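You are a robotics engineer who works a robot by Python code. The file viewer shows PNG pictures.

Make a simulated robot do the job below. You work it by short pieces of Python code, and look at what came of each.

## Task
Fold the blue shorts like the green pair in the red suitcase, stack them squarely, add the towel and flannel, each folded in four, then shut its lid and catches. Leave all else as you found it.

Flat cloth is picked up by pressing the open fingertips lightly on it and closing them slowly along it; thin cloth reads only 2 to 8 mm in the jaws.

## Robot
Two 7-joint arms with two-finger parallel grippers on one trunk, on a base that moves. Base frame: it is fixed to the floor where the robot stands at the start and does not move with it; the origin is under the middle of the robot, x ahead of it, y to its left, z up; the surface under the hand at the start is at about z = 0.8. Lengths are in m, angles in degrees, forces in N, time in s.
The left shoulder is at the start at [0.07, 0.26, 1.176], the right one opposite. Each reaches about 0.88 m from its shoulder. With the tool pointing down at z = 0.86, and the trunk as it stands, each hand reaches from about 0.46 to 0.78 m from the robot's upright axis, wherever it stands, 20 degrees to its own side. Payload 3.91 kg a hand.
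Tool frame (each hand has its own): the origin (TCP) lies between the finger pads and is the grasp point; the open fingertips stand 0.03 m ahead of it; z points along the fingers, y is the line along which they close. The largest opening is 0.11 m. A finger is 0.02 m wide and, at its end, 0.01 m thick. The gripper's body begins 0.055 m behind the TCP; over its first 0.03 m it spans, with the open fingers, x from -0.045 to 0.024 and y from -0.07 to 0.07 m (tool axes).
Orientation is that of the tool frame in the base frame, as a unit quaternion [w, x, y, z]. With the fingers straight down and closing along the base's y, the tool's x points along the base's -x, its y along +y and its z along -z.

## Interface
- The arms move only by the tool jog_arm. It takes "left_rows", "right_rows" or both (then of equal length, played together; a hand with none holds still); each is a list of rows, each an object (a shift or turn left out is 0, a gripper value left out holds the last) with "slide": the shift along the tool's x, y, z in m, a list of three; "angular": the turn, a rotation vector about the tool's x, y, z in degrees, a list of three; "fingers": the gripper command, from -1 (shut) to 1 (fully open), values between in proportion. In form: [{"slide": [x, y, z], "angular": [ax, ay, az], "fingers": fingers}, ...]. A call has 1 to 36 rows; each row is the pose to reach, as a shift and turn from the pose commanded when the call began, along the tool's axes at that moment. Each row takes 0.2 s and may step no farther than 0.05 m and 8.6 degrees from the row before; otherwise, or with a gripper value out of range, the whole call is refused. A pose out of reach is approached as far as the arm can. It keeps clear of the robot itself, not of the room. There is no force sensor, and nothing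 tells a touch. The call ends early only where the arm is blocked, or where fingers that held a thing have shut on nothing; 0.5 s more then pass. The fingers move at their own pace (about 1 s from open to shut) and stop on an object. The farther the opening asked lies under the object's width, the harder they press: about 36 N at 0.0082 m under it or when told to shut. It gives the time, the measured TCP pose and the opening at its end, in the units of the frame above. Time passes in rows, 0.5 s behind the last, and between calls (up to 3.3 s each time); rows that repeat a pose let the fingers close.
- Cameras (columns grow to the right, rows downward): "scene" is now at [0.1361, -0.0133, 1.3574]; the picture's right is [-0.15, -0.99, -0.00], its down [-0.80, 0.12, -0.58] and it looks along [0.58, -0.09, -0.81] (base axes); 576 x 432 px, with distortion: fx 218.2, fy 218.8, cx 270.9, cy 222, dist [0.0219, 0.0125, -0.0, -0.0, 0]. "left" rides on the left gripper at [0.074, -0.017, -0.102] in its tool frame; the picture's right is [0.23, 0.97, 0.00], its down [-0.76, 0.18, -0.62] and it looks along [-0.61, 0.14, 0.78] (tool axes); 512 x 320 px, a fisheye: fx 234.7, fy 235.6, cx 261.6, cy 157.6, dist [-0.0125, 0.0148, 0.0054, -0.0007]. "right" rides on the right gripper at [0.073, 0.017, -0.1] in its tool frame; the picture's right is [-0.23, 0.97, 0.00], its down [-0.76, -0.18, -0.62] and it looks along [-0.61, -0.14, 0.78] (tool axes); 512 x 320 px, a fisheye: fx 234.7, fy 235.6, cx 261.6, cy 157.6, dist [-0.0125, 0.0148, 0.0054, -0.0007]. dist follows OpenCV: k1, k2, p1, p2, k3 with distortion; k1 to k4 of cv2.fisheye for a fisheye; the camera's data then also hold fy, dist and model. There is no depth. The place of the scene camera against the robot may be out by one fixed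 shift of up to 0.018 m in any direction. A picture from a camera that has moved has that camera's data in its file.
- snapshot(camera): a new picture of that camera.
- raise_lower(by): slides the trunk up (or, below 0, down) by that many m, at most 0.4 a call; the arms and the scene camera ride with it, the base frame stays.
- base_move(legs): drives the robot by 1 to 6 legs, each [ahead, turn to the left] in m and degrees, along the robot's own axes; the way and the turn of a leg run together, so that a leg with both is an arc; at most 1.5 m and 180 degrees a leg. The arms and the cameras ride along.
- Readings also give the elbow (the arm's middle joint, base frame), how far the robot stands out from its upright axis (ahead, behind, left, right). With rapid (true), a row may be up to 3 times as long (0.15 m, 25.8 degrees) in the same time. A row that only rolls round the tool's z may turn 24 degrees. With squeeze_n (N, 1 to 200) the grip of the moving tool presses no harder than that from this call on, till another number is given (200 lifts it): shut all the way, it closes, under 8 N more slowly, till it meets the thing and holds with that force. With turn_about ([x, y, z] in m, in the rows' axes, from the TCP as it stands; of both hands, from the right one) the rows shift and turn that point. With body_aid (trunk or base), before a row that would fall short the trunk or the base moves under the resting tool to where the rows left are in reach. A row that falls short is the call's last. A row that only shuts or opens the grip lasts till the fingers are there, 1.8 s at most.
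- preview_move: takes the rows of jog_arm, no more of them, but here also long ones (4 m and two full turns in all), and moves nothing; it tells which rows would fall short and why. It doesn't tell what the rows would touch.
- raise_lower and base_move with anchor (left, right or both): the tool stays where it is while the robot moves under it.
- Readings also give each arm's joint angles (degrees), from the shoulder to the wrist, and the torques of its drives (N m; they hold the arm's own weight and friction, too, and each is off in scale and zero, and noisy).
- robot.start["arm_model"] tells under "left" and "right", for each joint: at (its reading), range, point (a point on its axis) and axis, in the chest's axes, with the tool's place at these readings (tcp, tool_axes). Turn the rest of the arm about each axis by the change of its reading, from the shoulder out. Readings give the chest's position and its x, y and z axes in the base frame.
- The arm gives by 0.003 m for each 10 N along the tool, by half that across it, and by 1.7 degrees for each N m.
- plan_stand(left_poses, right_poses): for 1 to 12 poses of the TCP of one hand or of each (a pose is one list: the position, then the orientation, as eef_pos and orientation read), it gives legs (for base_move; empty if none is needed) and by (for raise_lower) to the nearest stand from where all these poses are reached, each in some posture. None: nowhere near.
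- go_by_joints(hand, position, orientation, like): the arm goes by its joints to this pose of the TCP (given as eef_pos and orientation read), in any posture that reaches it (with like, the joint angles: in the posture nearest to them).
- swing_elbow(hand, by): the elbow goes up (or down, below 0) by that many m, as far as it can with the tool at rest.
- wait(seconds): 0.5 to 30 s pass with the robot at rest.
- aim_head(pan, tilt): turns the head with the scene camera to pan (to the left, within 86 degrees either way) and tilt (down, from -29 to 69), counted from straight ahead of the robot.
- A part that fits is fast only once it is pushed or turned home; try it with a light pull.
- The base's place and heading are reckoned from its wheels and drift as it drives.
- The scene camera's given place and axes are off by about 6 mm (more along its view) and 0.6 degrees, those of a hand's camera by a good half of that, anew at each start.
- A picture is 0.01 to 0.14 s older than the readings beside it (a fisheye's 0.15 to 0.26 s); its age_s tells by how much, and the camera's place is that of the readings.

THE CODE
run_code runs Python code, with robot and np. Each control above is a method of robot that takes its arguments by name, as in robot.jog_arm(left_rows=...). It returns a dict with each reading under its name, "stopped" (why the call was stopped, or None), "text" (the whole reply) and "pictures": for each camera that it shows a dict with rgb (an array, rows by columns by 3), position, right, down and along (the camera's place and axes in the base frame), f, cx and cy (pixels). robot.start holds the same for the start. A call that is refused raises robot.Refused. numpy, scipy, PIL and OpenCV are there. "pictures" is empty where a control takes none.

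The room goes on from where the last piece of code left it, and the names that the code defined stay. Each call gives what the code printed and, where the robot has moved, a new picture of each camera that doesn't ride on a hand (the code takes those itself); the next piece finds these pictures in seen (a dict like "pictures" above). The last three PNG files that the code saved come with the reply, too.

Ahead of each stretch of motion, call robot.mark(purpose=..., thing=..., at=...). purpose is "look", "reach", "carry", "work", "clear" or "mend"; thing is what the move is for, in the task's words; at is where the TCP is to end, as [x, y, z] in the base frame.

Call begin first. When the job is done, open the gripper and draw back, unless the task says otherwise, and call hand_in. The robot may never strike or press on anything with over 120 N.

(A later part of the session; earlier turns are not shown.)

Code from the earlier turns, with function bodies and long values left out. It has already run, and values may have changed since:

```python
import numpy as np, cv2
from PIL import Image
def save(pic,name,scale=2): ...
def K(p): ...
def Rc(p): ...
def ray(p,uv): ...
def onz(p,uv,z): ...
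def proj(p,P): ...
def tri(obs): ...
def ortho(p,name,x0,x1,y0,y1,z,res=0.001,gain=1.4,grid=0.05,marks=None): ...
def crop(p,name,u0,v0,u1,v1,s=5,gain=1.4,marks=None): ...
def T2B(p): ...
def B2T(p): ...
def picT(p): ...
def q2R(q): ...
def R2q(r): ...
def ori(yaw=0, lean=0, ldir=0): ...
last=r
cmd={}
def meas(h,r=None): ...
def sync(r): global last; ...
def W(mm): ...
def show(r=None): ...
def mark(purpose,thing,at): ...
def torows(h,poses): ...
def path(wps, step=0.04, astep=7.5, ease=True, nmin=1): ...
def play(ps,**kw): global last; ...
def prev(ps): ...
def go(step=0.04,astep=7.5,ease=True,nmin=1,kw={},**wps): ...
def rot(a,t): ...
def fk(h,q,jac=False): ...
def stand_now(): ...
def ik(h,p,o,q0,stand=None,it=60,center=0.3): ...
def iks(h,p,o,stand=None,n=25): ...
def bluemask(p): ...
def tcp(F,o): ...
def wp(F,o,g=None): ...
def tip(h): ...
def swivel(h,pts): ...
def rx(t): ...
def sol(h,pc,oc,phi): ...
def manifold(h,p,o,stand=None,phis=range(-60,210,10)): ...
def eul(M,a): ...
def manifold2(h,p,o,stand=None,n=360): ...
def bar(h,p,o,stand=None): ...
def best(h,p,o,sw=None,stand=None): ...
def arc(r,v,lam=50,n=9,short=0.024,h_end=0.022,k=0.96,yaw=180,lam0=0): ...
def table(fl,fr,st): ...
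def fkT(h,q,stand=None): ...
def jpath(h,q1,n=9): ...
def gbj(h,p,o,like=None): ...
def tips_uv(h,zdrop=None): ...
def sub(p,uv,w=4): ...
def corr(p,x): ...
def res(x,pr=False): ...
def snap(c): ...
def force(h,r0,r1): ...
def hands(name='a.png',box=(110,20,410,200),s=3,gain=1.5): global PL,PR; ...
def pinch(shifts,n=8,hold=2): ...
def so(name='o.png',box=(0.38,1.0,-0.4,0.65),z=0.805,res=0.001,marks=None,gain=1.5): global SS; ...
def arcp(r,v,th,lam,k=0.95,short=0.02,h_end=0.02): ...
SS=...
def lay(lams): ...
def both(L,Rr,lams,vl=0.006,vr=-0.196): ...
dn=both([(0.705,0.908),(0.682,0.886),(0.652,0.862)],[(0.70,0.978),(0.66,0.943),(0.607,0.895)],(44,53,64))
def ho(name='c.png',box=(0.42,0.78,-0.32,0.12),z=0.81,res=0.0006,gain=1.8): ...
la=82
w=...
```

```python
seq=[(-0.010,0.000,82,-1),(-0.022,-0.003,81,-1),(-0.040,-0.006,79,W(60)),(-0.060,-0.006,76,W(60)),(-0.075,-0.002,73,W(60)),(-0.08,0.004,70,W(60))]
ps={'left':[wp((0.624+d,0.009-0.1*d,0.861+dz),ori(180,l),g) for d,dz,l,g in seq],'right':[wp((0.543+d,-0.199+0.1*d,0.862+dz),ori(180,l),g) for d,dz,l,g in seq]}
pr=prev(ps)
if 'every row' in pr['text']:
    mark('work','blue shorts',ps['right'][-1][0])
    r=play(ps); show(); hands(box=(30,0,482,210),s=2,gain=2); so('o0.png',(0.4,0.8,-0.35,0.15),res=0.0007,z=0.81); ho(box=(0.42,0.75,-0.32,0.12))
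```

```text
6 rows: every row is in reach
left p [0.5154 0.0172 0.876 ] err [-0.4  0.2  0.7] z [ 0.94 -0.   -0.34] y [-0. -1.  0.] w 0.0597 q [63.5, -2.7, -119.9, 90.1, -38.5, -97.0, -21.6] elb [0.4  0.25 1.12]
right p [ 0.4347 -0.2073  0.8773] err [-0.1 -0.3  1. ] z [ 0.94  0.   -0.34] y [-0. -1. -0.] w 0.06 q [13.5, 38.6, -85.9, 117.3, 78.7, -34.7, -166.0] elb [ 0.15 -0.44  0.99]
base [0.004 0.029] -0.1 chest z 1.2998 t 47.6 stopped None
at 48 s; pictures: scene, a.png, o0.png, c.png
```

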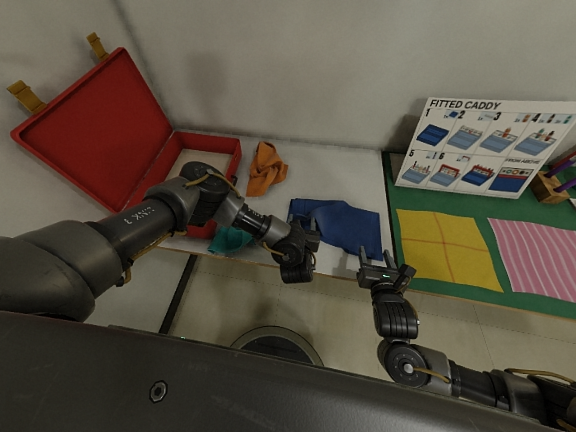

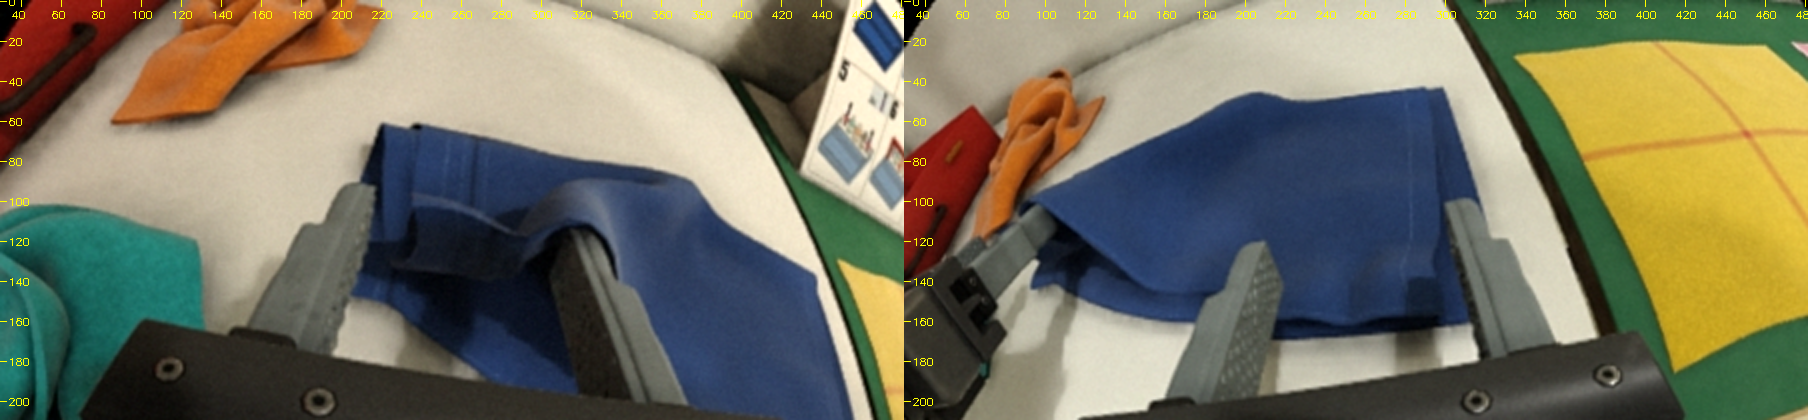

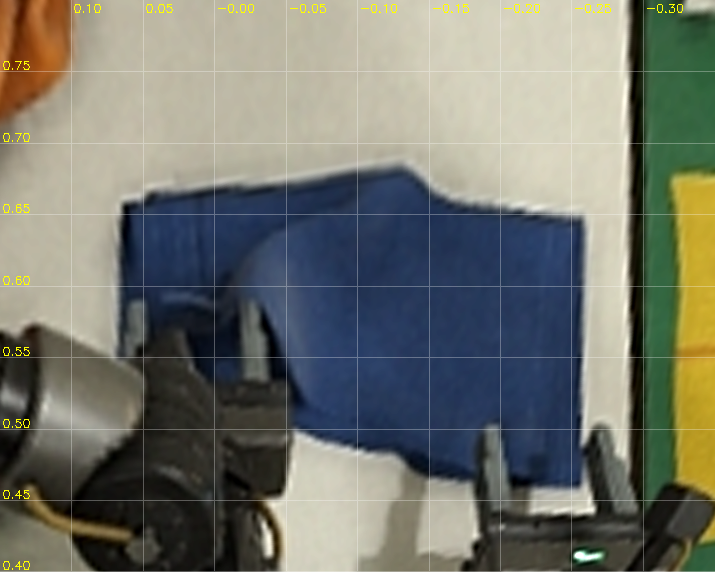

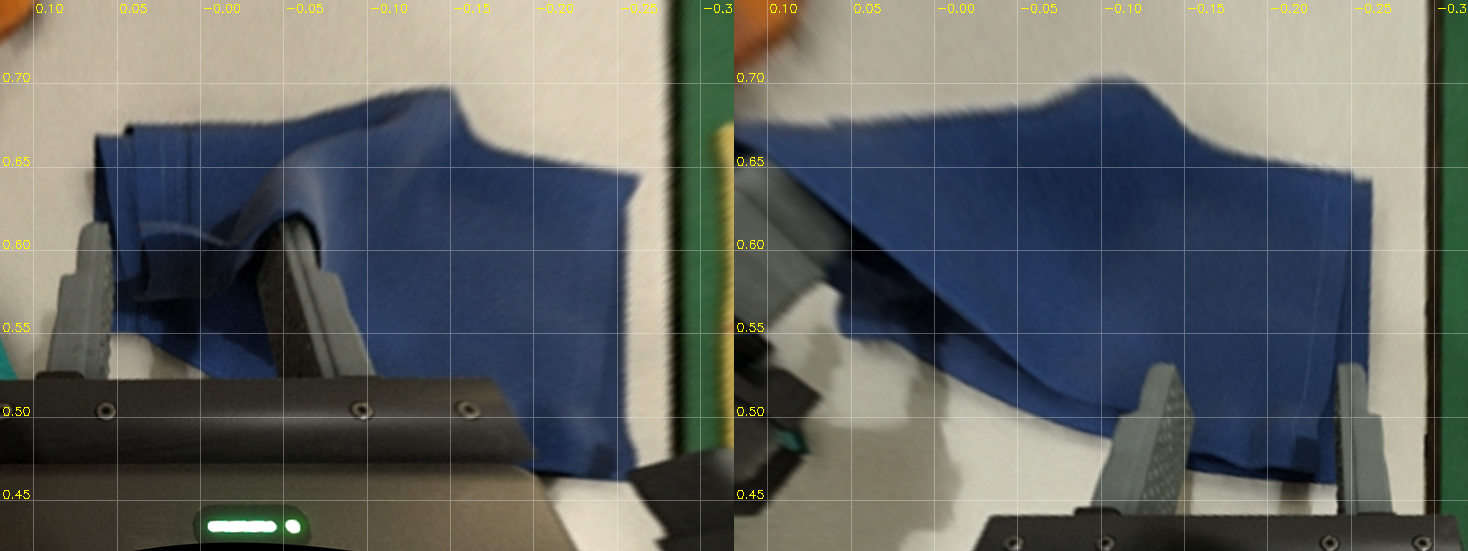

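```python
w={'left':[wp((0.515,0.022,0.868),ori(180,64),W(60)),wp((0.505,0.03,0.895),ori(180,50)),wp((0.525,0.05,0.92),ori(180,35))]}
ps=path(w,step=0.03,astep=7); pr=prev(ps)
if 'every row' in pr['text']:
    mark('clear','blue shorts',ps['left'][-1][0])
    r=play(ps); show(); hands(box=(30,0,482,210),s=2,gain=2); so('o0.png',(0.4,0.8,-0.35,0.15),res=0.0007,z=0.81); ho(box=(0.42,0.75,-0.32,0.12))
```

```text
7 rows: every row is in reach
left p [0.5071 0.0503 0.9451] err [-0.7  0.3  0.5] z [ 0.57  0.   -0.82] y [-0. -1. -0.] w 0.0597 q [23.5, -1.5, -38.0, 107.9, -40.3, -102.8, -103.2] elb [0.25 0.26 0.96]
right p [ 0.4346 -0.2074  0.877 ] err [-0.2 -0.4  0.7] z [ 0.94  0.   -0.34] y [-0. -1. -0.] w 0.06 q [13.5, 38.7, -86.0, 117.2, 78.7, -34.5, -165.8] elb [ 0.15 -0.44  0.99]
base [0.004 0.029] -0.1 chest z 1.2998 t 49.5 stopped None
at 50 s; pictures: scene, a.png, o0.png, c.png
```

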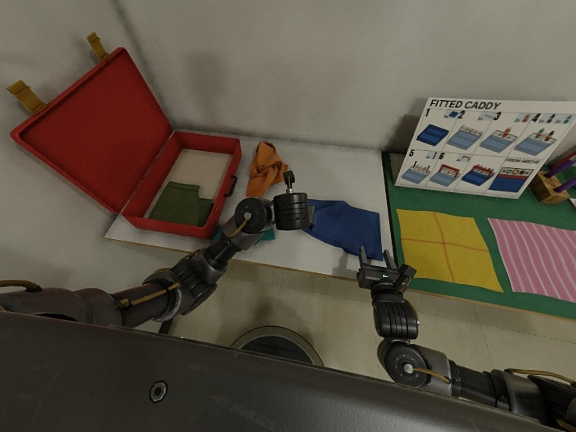

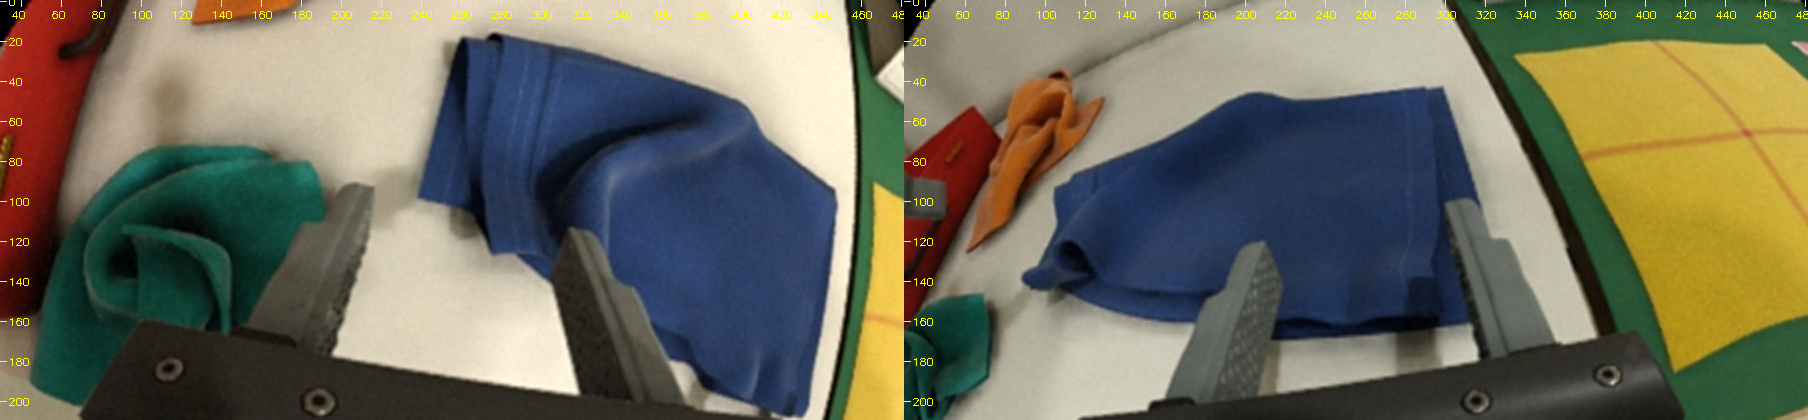

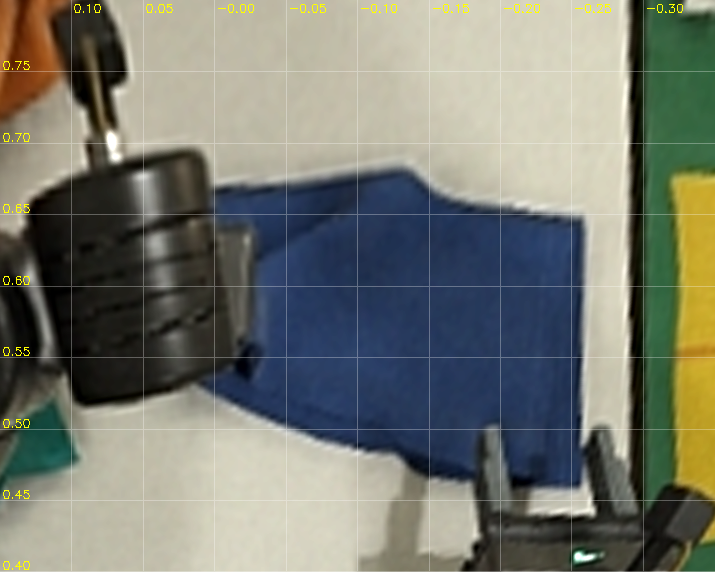

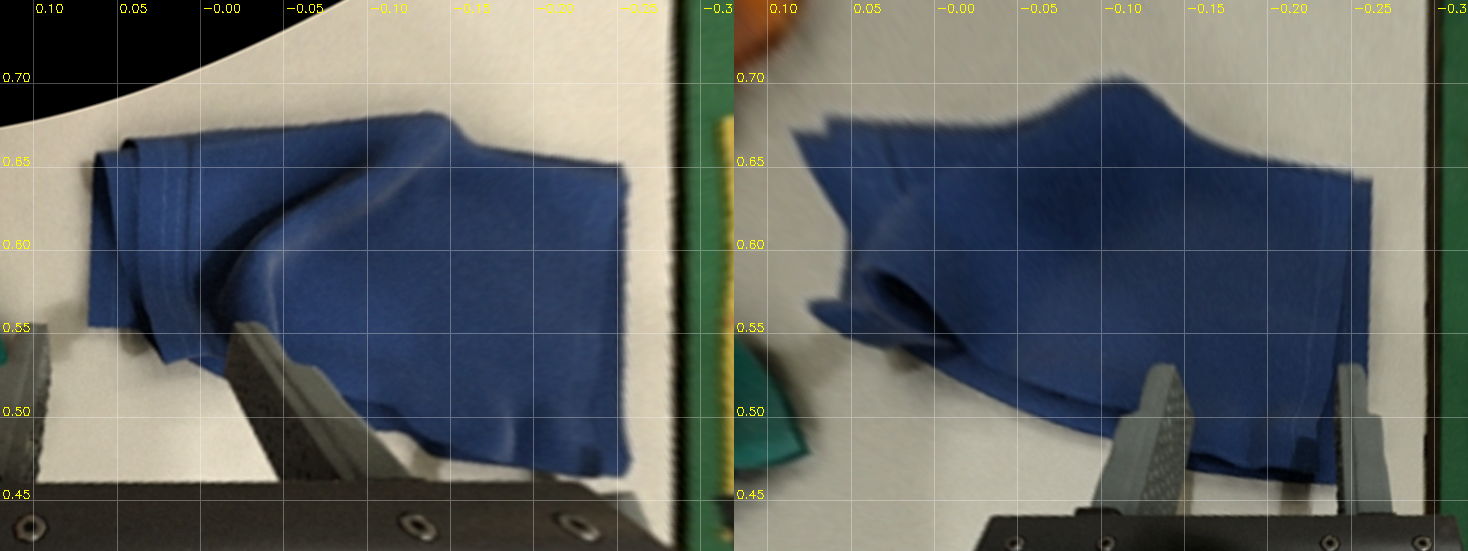

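```python
crop(PL,'a.png',220,0,420,160,s=8,gain=2.2); crop(PR,'b.png',70,40,230,170,s=8,gain=2.3)
```

```text
at 50 s; pictures: a.png, b.png
```

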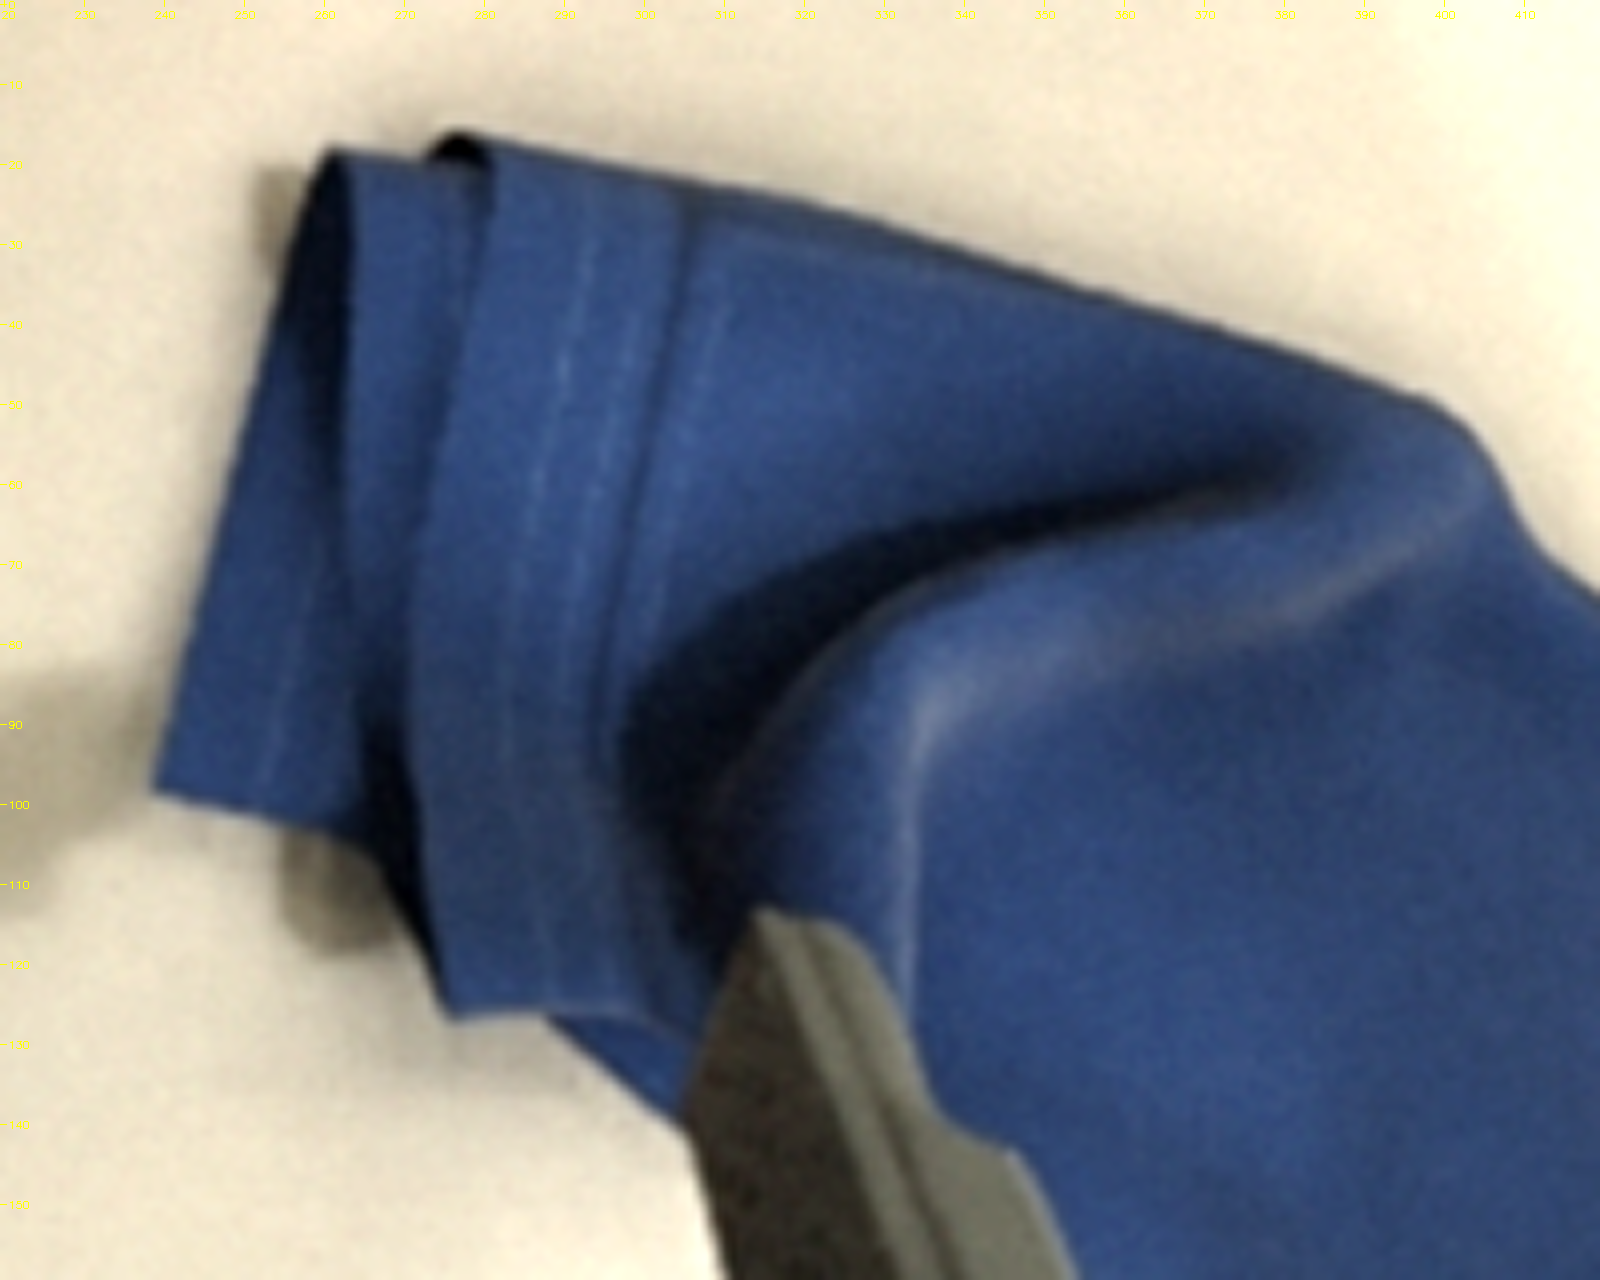

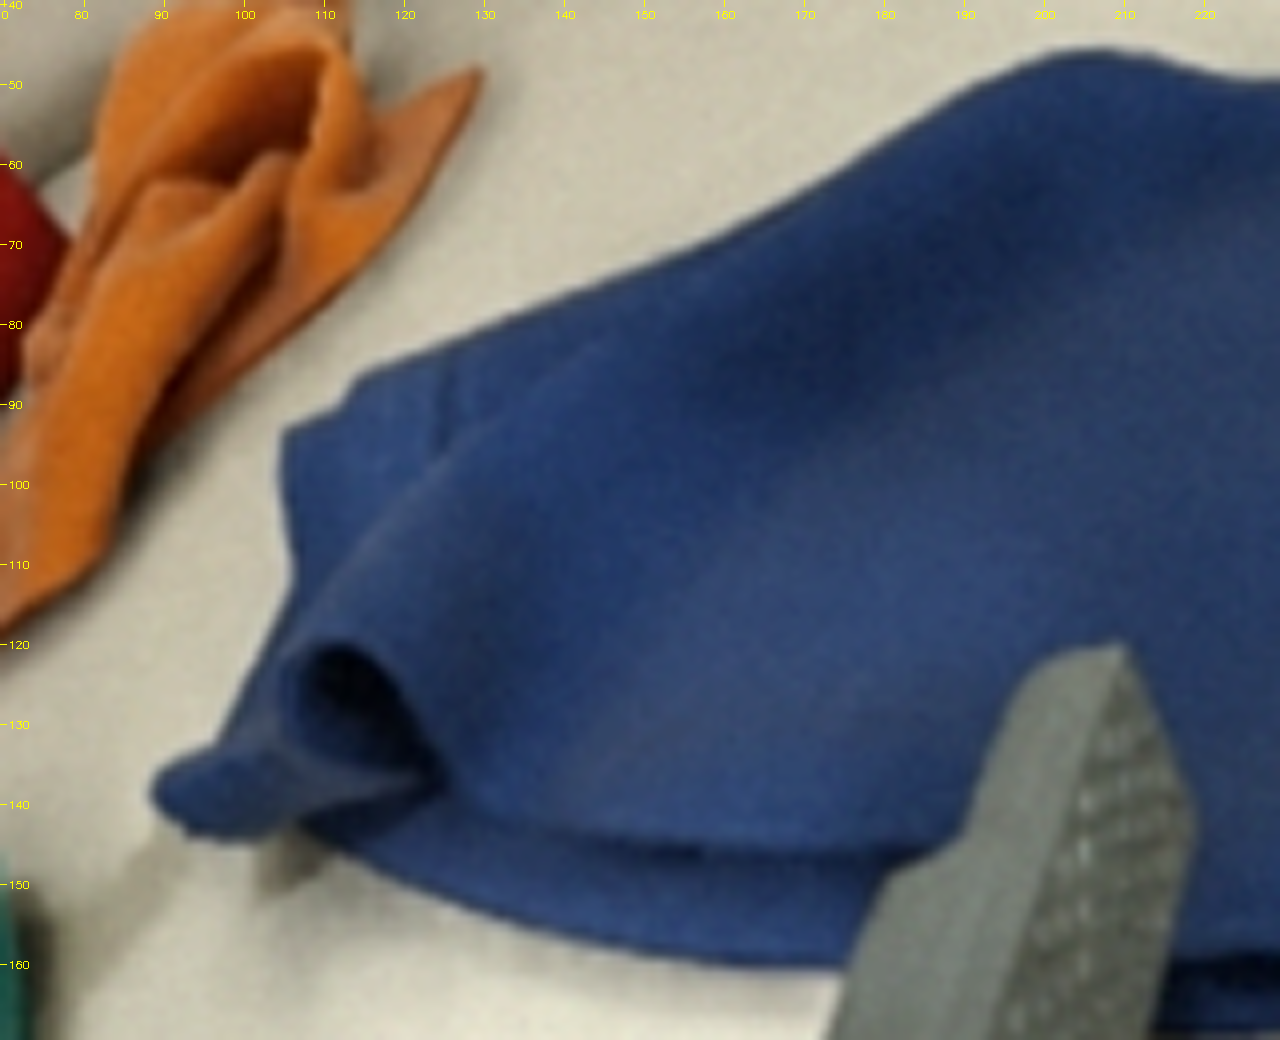

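```python
def epi(pa,uv,pb,zs): 
    return [(z,onz(pa,[uv],z)[0].round(3).tolist(),proj(pb,onz(pa,[uv],z))[0].round(1).tolist()) for z in zs]
for uv in [(275.5,126.5),(299,126.5),(239,98.5),(271,80),(261,18.5),(276,16),(333,100)]:
    print(uv)
    for e in epi(PL,uv,PR,[0.805,0.815,0.825,0.835,0.845]): print('   ',e)
```

```text
(275.5, 126.5)
    (0.805, [0.532, 0.02, 0.805], [106.8, 150.2])
    (0.815, [0.532, 0.022, 0.815], [101.2, 147.2])
    (0.825, [0.531, 0.024, 0.825], [95.5, 144.0])
    (0.835, [0.53, 0.026, 0.835], [89.7, 140.7])
    (0.845, [0.529, 0.028, 0.845], [83.8, 137.4])
(299, 126.5)
    (0.805, [0.538, -0.007, 0.805], [120.9, 142.8])
    (0.815, [0.537, -0.004, 0.815], [114.8, 139.8])
    (0.825, [0.536, -0.001, 0.825], [108.5, 136.7])
    (0.835, [0.535, 0.002, 0.835], [102.0, 133.6])
    (0.845, [0.534, 0.005, 0.845], [95.5, 130.3])
(239, 98.5)
    (0.805, [0.555, 0.067, 0.805], [91.7, 143.7])
    (0.815, [0.554, 0.067, 0.815], [87.2, 141.1])
    (0.825, [0.552, 0.067, 0.825], [82.4, 138.3])
    (0.835, [0.55, 0.067, 0.835], [77.6, 135.5])
    (0.845, [0.548, 0.067, 0.845], [72.7, 132.6])
(271, 80)
    (0.805, [0.584, 0.035, 0.805], [109.9, 124.2])
    (0.815, [0.581, 0.037, 0.815], [104.8, 121.9])
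    (0.825, [0.578, 0.038, 0.825], [99.7, 119.6])
    (0.835, [0.576, 0.039, 0.835], [94.4, 117.2])
    (0.845, [0.573, 0.04, 0.845], [88.9, 114.7])
(261, 18.5)
    (0.805, [0.661, 0.062, 0.805], [113.2, 95.0])
    (0.815, [0.655, 0.062, 0.815], [108.9, 93.6])
    (0.825, [0.649, 0.062, 0.825], [104.4, 92.2])
    (0.835, [0.643, 0.062, 0.835], [99.7, 90.6])
    (0.845, [0.638, 0.063, 0.845], [94.9, 89.1])
(276, 16)
    (0.805, [0.67, 0.045, 0.805], [121.5, 88.8])
    (0.815, [0.663, 0.045, 0.815], [116.9, 87.4])
    (0.825, [0.657, 0.046, 0.825], [112.2, 86.1])
    (0.835, [0.651, 0.047, 0.835], [107.3, 84.6])
    (0.845, [0.645, 0.048, 0.845], [102.2, 83.2])
(333, 100)
    (0.805, [0.579, -0.044, 0.805], [147.8, 113.0])
    (0.815, [0.577, -0.039, 0.815], [141.0, 110.7])
    (0.825, [0.574, -0.035, 0.825], [134.2, 108.2])
    (0.835, [0.571, -0.031, 0.835], [127.1, 105.7])
    (0.845, [0.569, -0.027, 0.845], [119.8, 103.2])
at 50 s; pictures: none, as the robot has not moved
```

```python
OF=ori(270,45)
w={'left':[wp((0.515,0.035,0.895),ori(225,40),W(45)),wp((0.518,0.015,0.856),OF,W(36))]}
ps=path(w,step=0.03); 
w2={'left':w['left']+[wp((0.547,0.014,0.825),OF),wp((0.59,0.058,0.86),OF),wp((0.57,0.058,0.825),OF)]}
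pr=prev(path(w2,step=0.03))
print(bar('left',*w['left'][-1][:2]))
if 'every row' in pr['text']:
    mark('mend','blue shorts',tcp((0.547,0.014,0.825),OF))
    r=play(ps); show(); PL0=PL; hands(box=(60,20,400,200),s=3,gain=2)
```

```text
19 rows: every row is in reach
.......1210..888..0210.....
left p [0.4967 0.015  0.8777] err [-0.1 -0.   0.5] z [ 0.71  0.   -0.71] y [0.71 0.   0.71] w 0.035 q [44.4, 9.3, -87.5, 99.6, -6.5, -90.3, 4.0] elb [0.34 0.32 1.03]
right p [ 0.4345 -0.2076  0.877 ] err [-0.3 -0.6  0.7] z [ 0.94  0.   -0.34] y [-0. -1. -0.] w 0.06 q [13.5, 38.7, -86.0, 117.2, 78.7, -34.5, -165.8] elb [ 0.15 -0.44  0.99]
base [0.004 0.029] -0.1 chest z 1.2998 t 53.0 stopped None
at 53 s; pictures: scene
```

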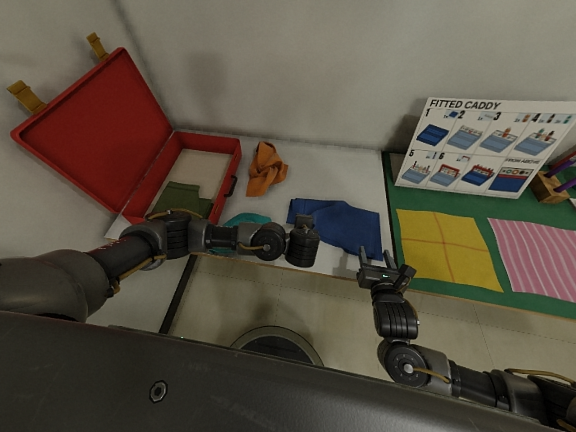

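```python
import itertools, time
_n=itertools.count()
def nm(): return 'p%03d.png'%next(_n)
def _img(f,*a,**k):
    import tempfile
    t=tempfile.gettempdir()+'/_t.png'; f(a[0],t,*a[1:],**k); return np.array(Image.open(t))
def out(*ims):
    H=max(i.shape[0] for i in ims); Image.fromarray(np.hstack([np.pad(i,((0,H-i.shape[0]),(0,4),(0,0))) for i in ims])).save(nm())
def cr(p,*a,**k): return _img(crop,p,*a,**k)
def ot(p,box,z,**k): return _img(ortho,p,*box,z,**k)
def shots():
    global PL,PR,SS
    PL=snap('left'); PR=snap('right'); SS=snap('scene')
def tips_at(F,o,w):
    return np.array([np.array(F)+o.apply([dx,sy*w/2,0]) for sy in (-1,1) for dx in (-0.01,0.01)])
out(cr(PL,140,20,400,200,s=6,gain=2,marks=np.r_[tips_at((0.547,0.014,0.825),OF,0.035),[[0.53,0.026,0.834]]]))
```

```text
at 53 s; pictures: _t.png, p000.png
```

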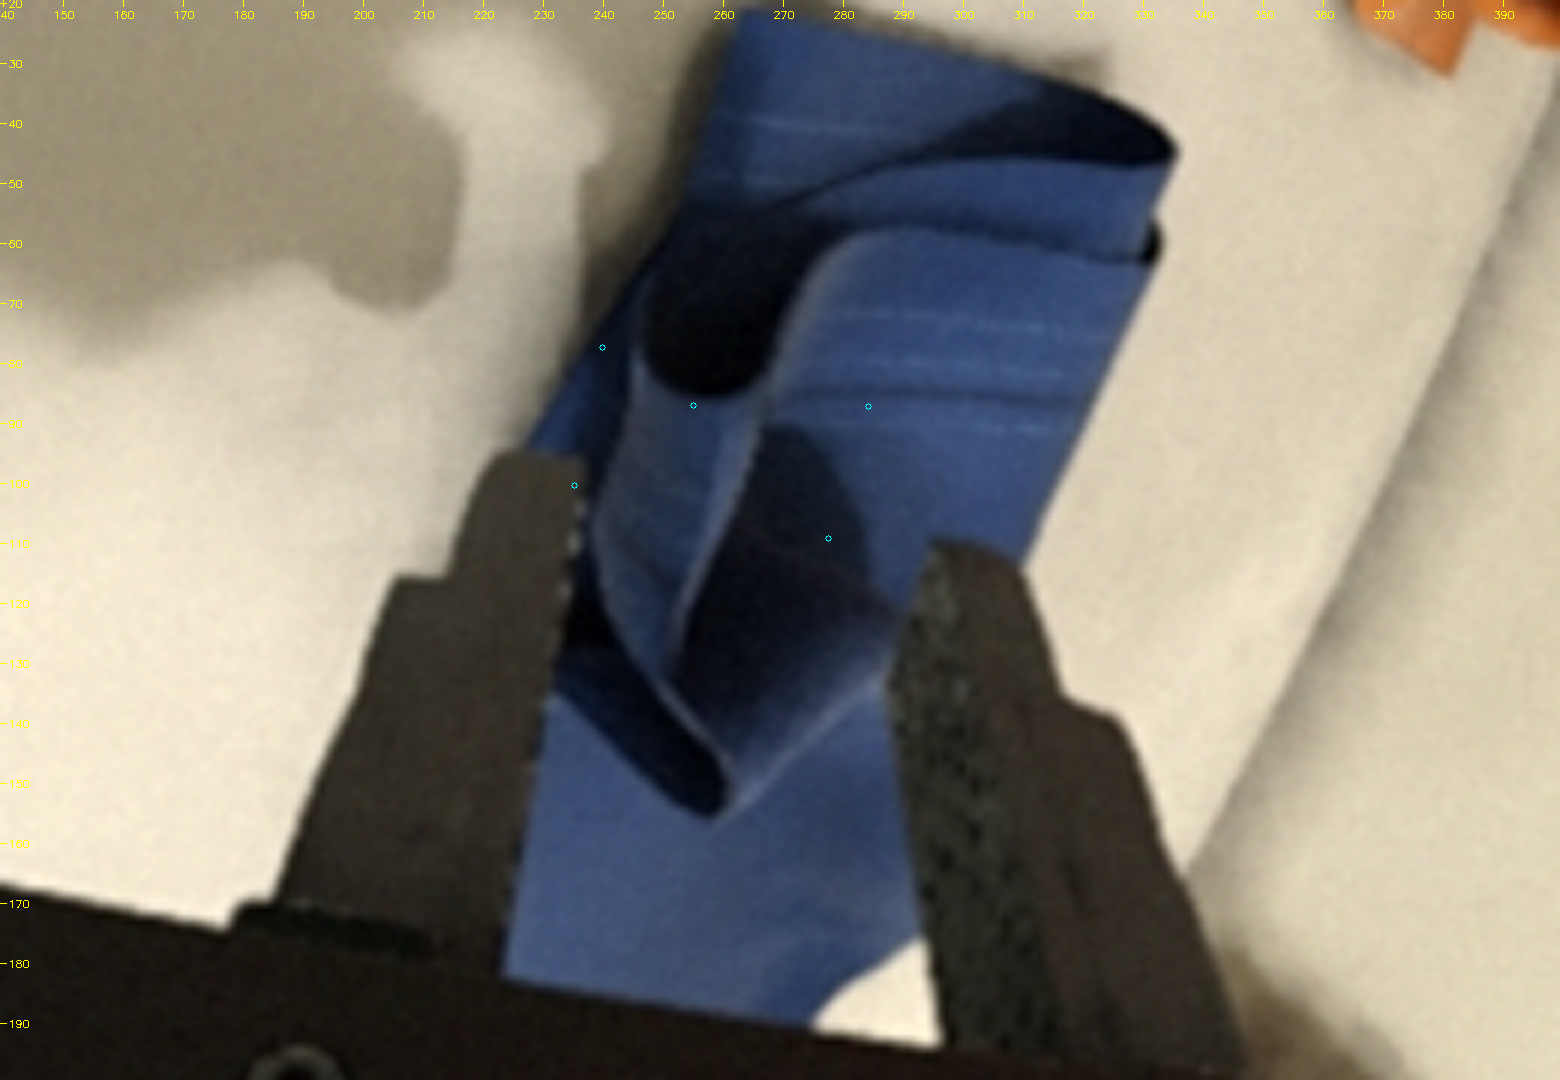

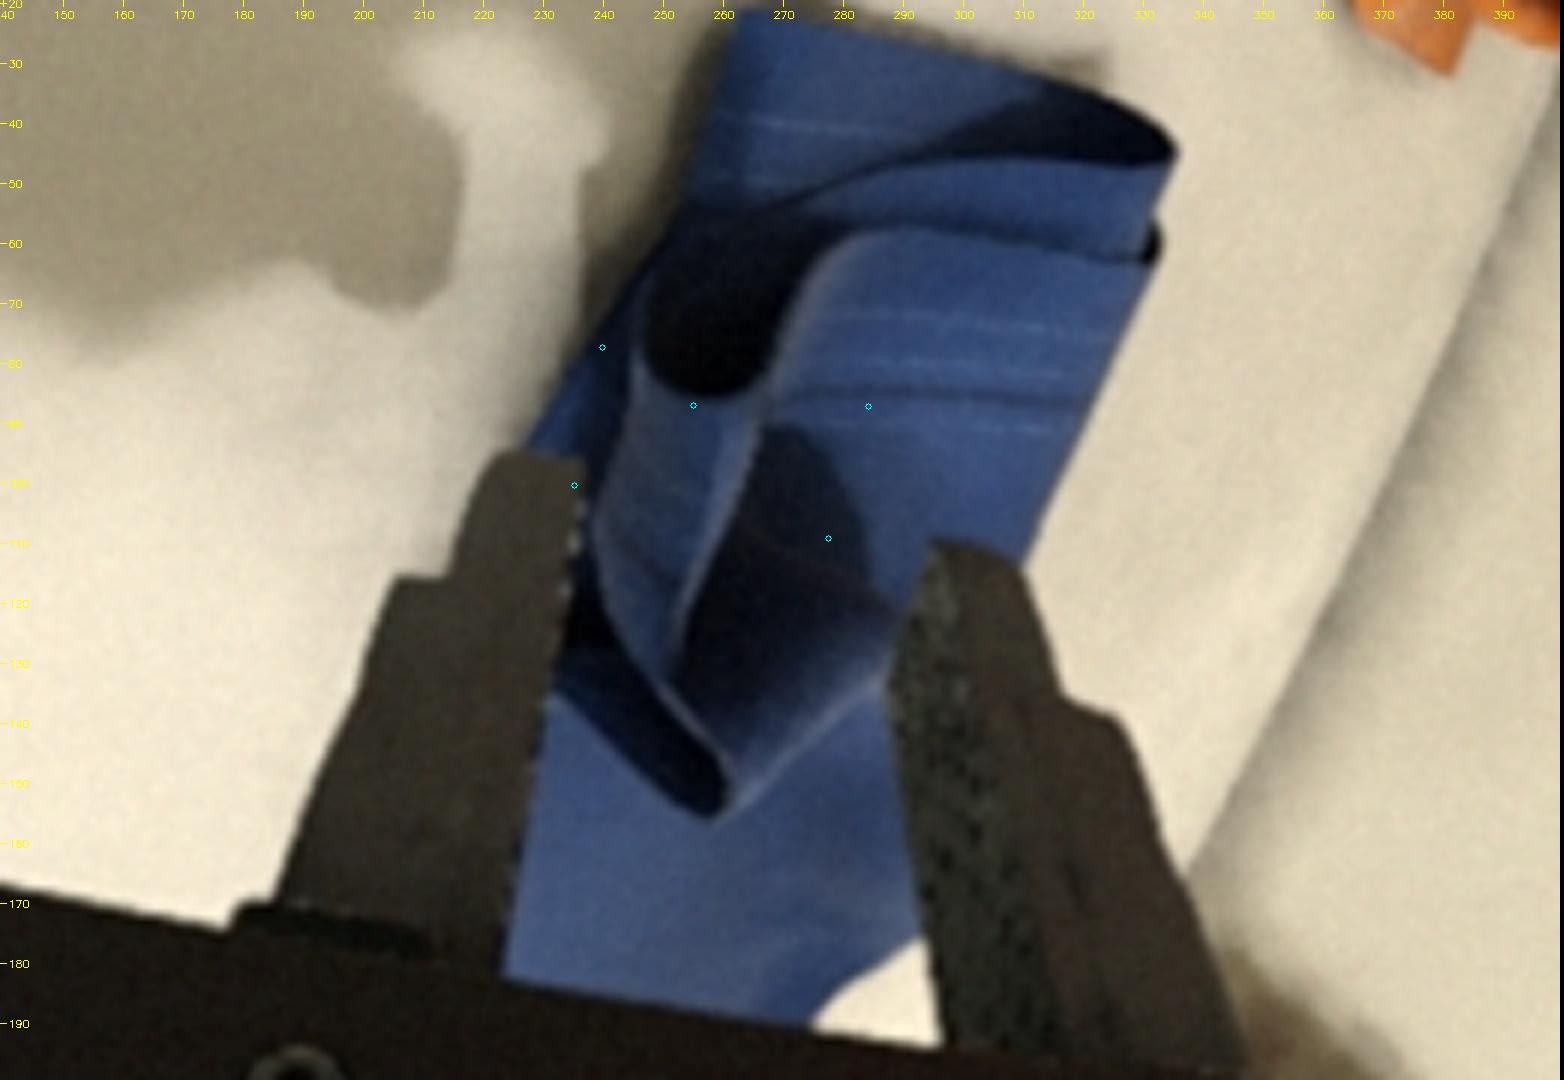

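```python
def _img(f,*a,**k):
    t='/tmp/_t.bmp'; f(a[0],t,*a[1:],**k); return np.array(Image.open(t))
ps=path({'left':[wp((0.547,0.015,0.825),OF)]},step=0.02); ps['left']+=[ps['left'][-1][:2]+(-1,)]*2
r=play(ps); print(r['left_gripper_width'])
if r['left_gripper_width']>0.0012:
    mark('mend','blue shorts',tcp((0.572,0.058,0.826),OF))
    r=go(left=[wp((0.566,0.032,0.852),OF),wp((0.590,0.058,0.856),OF),wp((0.574,0.060,0.828),ori(270,48))],step=0.018)
show(); shots(); out(cr(PL,140,0,400,200,s=4,gain=2),cr(PR,60,20,320,180,s=3,gain=2)); out(ot(SS,(0.42,0.75,-0.32,0.15),0.812,res=0.0006),ot(PL,(0.42,0.75,-0.2,0.15),0.815,res=0.0006))
```

```text
0.003
left p [0.5512 0.0603 0.8484] err [-0.5  0.3  0.3] z [ 0.74 -0.   -0.67] y [ 0.67 -0.    0.74] w 0.003 q [49.0, 14.2, -93.2, 92.6, -2.3, -78.2, 5.3] elb [0.35 0.36 1.05]
right p [ 0.4345 -0.2075  0.877 ] err [-0.3 -0.5  0.7] z [ 0.94  0.   -0.34] y [-0. -1. -0.] w 0.06 q [13.5, 38.7, -86.0, 117.2, 78.7, -34.5, -165.8] elb [ 0.15 -0.44  0.99]
base [0.004 0.029] -0.1 chest z 1.2998 t 57.0 stopped None
at 57 s; pictures: scene, p001.png, p002.png
```

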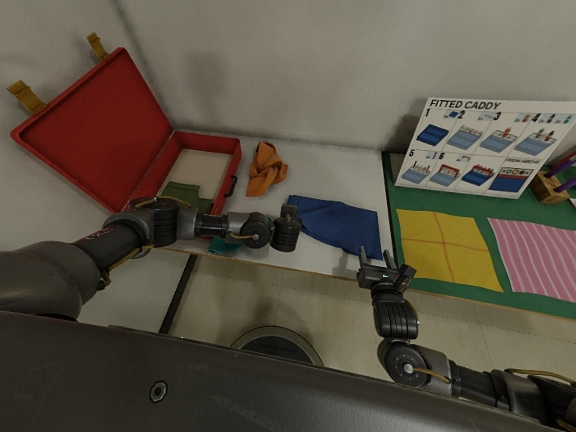

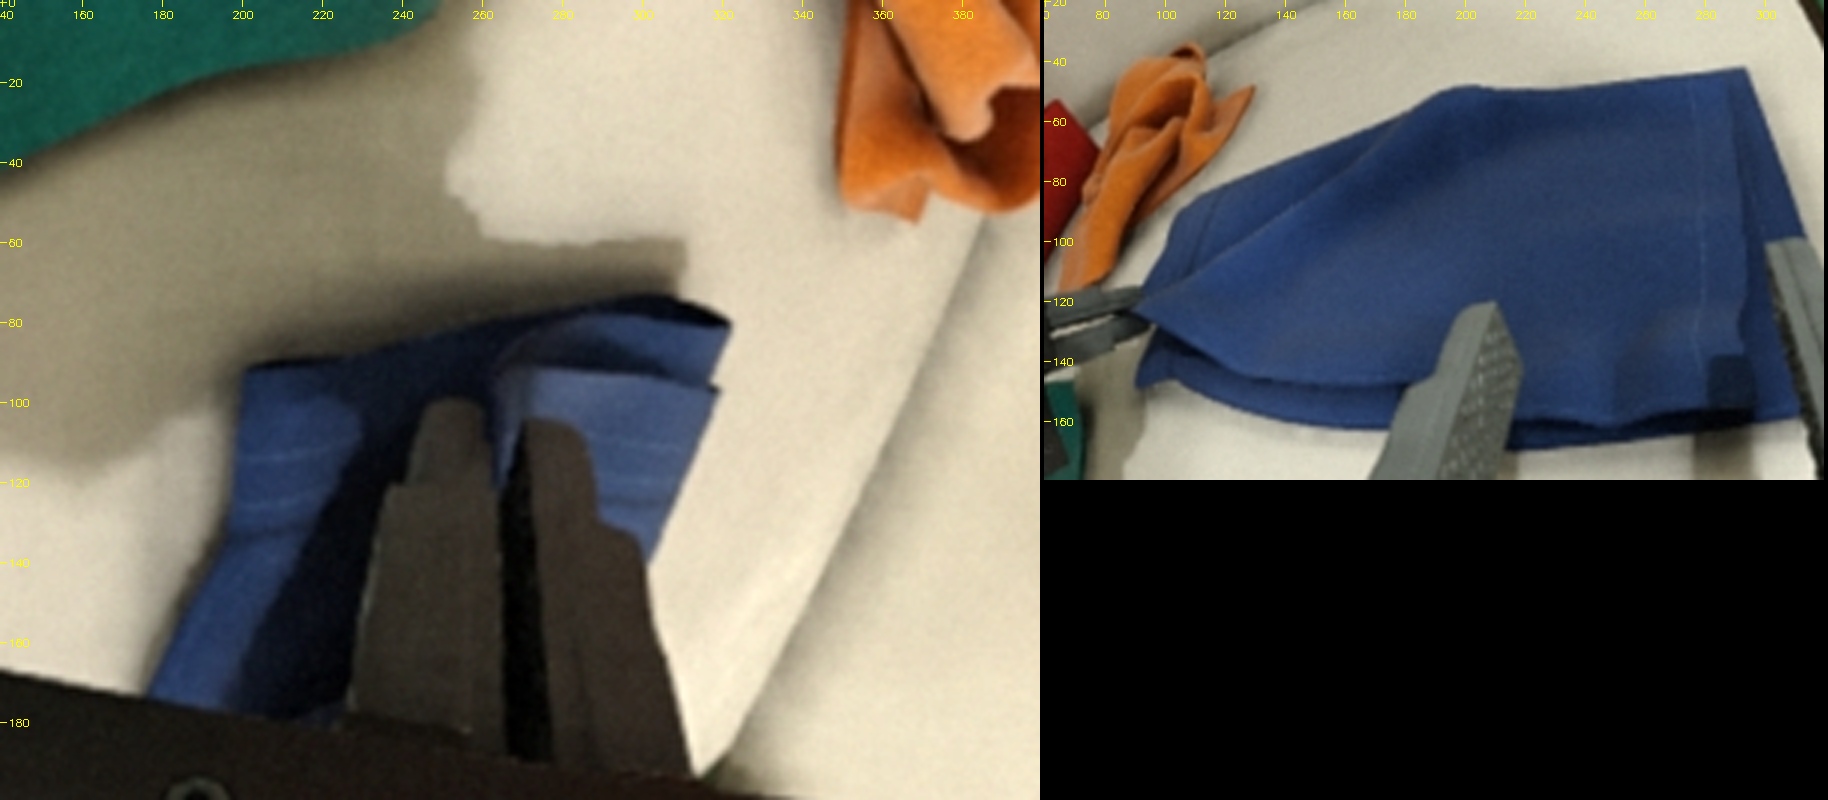

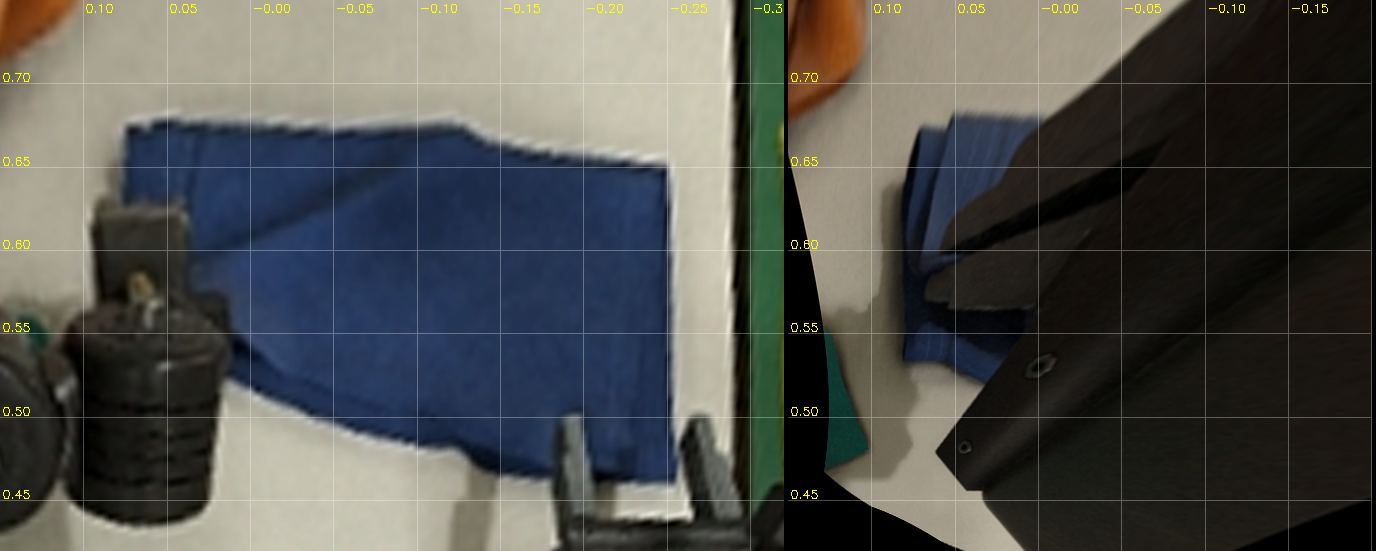

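```python
def table1(h,wps,st):
    print(h,st); print(' '*18+'-60   0        90       180')
    for a in wps: print('%5.2f %5.2f %.2f  '%tuple(a[0]),bar(h,a[0],a[1],st))
def f2(yaw):
    return [wp((0.612,0.045,0.81),ori(yaw)),wp((0.612,-0.04,0.895),ori(yaw,15,90)),wp((0.612,-0.125,0.97),ori(yaw,25,90)),wp((0.612,-0.21,0.91),ori(yaw,40,90)),wp((0.612,-0.29,0.83),ori(yaw,50,90))]
def tr(yaw):
    return [wp((0.587,-0.15,0.82),ori(yaw,40,-90)),wp((0.587,-0.2,1.0),ori(yaw,15,-90)),wp((0.62,0.15,1.1),ori(yaw+45,15,-45)),wp((0.66,0.477,1.08),ori(yaw+90,15,0)),wp((0.6,0.477,0.94),ori(yaw+90,20,0)),wp((0.5,0.477,0.84),ori(yaw+90,28,0))]
for st in [(0.10,0.029,1.30,0),(0.12,0.029,1.38,0)]:
    for yaw in (0,180):
        print('yaw',yaw); table1('right',f2(yaw),st); table1('left',tr(yaw),st)
print(swivel('right',fk('right',last['right_joint angles'])[2]),swivel('left',fk('left',last['left_joint angles'])[2]))
```

```text
yaw 0
right (0.1, 0.029, 1.3, 0)
                  -60   0        90       180
 0.61  0.04 0.84   .....012332...013421.......
 0.61 -0.05 0.92   ..............23421........
 0.61 -0.14 1.00   .............05543220......
 0.61 -0.23 0.93   ...........036999750.......
 0.61 -0.31 0.85   ...........025999982.......
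left (0.1, 0.029, 1.3, 0)
                  -60   0        90       180
 0.59 -0.13 0.84   .....012345566777520.......
 0.59 -0.19 1.03   ...........................
 0.61  0.16 1.13   ................149.61.....
 0.65  0.48 1.11   ..............2555310....13
 0.59  0.48 0.97   ............0269521231....1
 0.49  0.48 0.87   1234431........112........0
yaw 180
right (0.1, 0.029, 1.3, 0)
                  -60   0        90       180
 0.61  0.04 0.84   .....012222...023554320....
 0.61 -0.05 0.92   ..............24699632.....
 0.61 -0.14 1.00   .............1579953.......
 0.61 -0.23 0.93   ...........03699994........
 0.61 -0.31 0.85   ...........0259999730......
left (0.1, 0.029, 1.3, 0)
                  -60   0        90       180
 0.59 -0.13 0.84   .....01234566677766541.....
 0.59 -0.19 1.03   ...........................
 0.61  0.16 1.13   ................248662.....
 0.65  0.48 1.11   ..............1455320....03
 0.59  0.48 0.97   ............0258502.32....1
 0.49  0.48 0.87   1210.....1458777.71........
yaw 0
right (0.12, 0.029, 1.38, 0)
                  -60   0        90       180
 0.61  0.04 0.84   .......34433334444420......
 0.61 -0.05 0.92   ....122210..024664310......
 0.61 -0.14 1.00   ............136765431......
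 0.61 -0.23 0.93   ...........257999962.......
 0.61 -0.31 0.85   0110.........48999962......
left (0.12, 0.029, 1.38, 0)
                  -60   0        90       180
 0.59 -0.13 0.84   .....012344555665542.......
 0.59 -0.19 1.03   ...........................
 0.61  0.16 1.13   ...............03.85.1.....
 0.65  0.48 1.11   .............12772340....02
 0.59  0.48 0.97   233333320..13556831.......0
 0.49  0.48 0.87   12..01358865321....0.......
yaw 180
right (0.12, 0.029, 1.38, 0)
                  -60   0        90       180
 0.61  0.04 0.84   .......344333345444331.....
 0.61 -0.05 0.92   ....11.11...0246999631.....
 0.61 -0.14 1.00   ............126999530......
 0.61 -0.23 0.93   ...........247999951.......
 0.61 -0.31 0.85   0010.........48999952......
left (0.12, 0.029, 1.38, 0)
                  -60   0        90       180
 0.59 -0.13 0.84   .....0123445556655543......
 0.59 -0.19 1.03   ...........................
 0.61  0.16 1.13   ...............03787.2.....
 0.65  0.48 1.11   .............03743431.....2
 0.59  0.48 0.97   233333221..13799941........
 0.49  0.48 0.87   22..0236899999999995.......
85.56072974178579 87.76427965229779
at 57 s; pictures: none, as the robot has not moved
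```

```python
p,o=cmd['left']
pl=[(p,o,W(25)),(p-0.004*o.as_matrix()[:,2],o,W(30))]
w={'left':[wp((0.548,0.062,0.85),ori(270,46),W(35)),wp((0.50,0.12,0.90),ori(245,38,-20)),wp((0.47,0.21,0.92),ori(200,30,-70),W(50))]}
wr={'right':[wp((0.475,-0.20,0.885),ori(180,64)),wp((0.49,-0.15,0.91),ori(180,40)),wp((0.51,-0.05,0.90),ori(180,5),W(55))]}
pr=prev(path({**w,**wr}))
pr=prev(path(w))
```

```text
12 rows: left hand would fall short: row 10, 11, 12 (row 10: the arm would meet the robot's body; short by 0.011 m and 5.0 degrees; another posture of the arm reaches the last pose; with body_aid the robot looks for a place from which the rows are in reach)
right hand would fall short: row 2, 3, 4, 5, 6, 7, 8, 9, 10, 11, 12 (row 2: joint 5, 7 at its end (1 is at the shoulder); short by 0.012 m and 3.0 degrees; another posture of the arm reaches the last pose; with body_aid the robot looks for a place from which the rows are in reach)
12 rows: left hand would fall short: row 10, 11, 12 (row 10: the arm would meet the robot's body; short by 0.011 m and 5.0 degrees; another posture of the arm reaches the last pose; with body_aid the robot looks for a place from which the rows are in reach)
at 57 s; pictures: scene
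```

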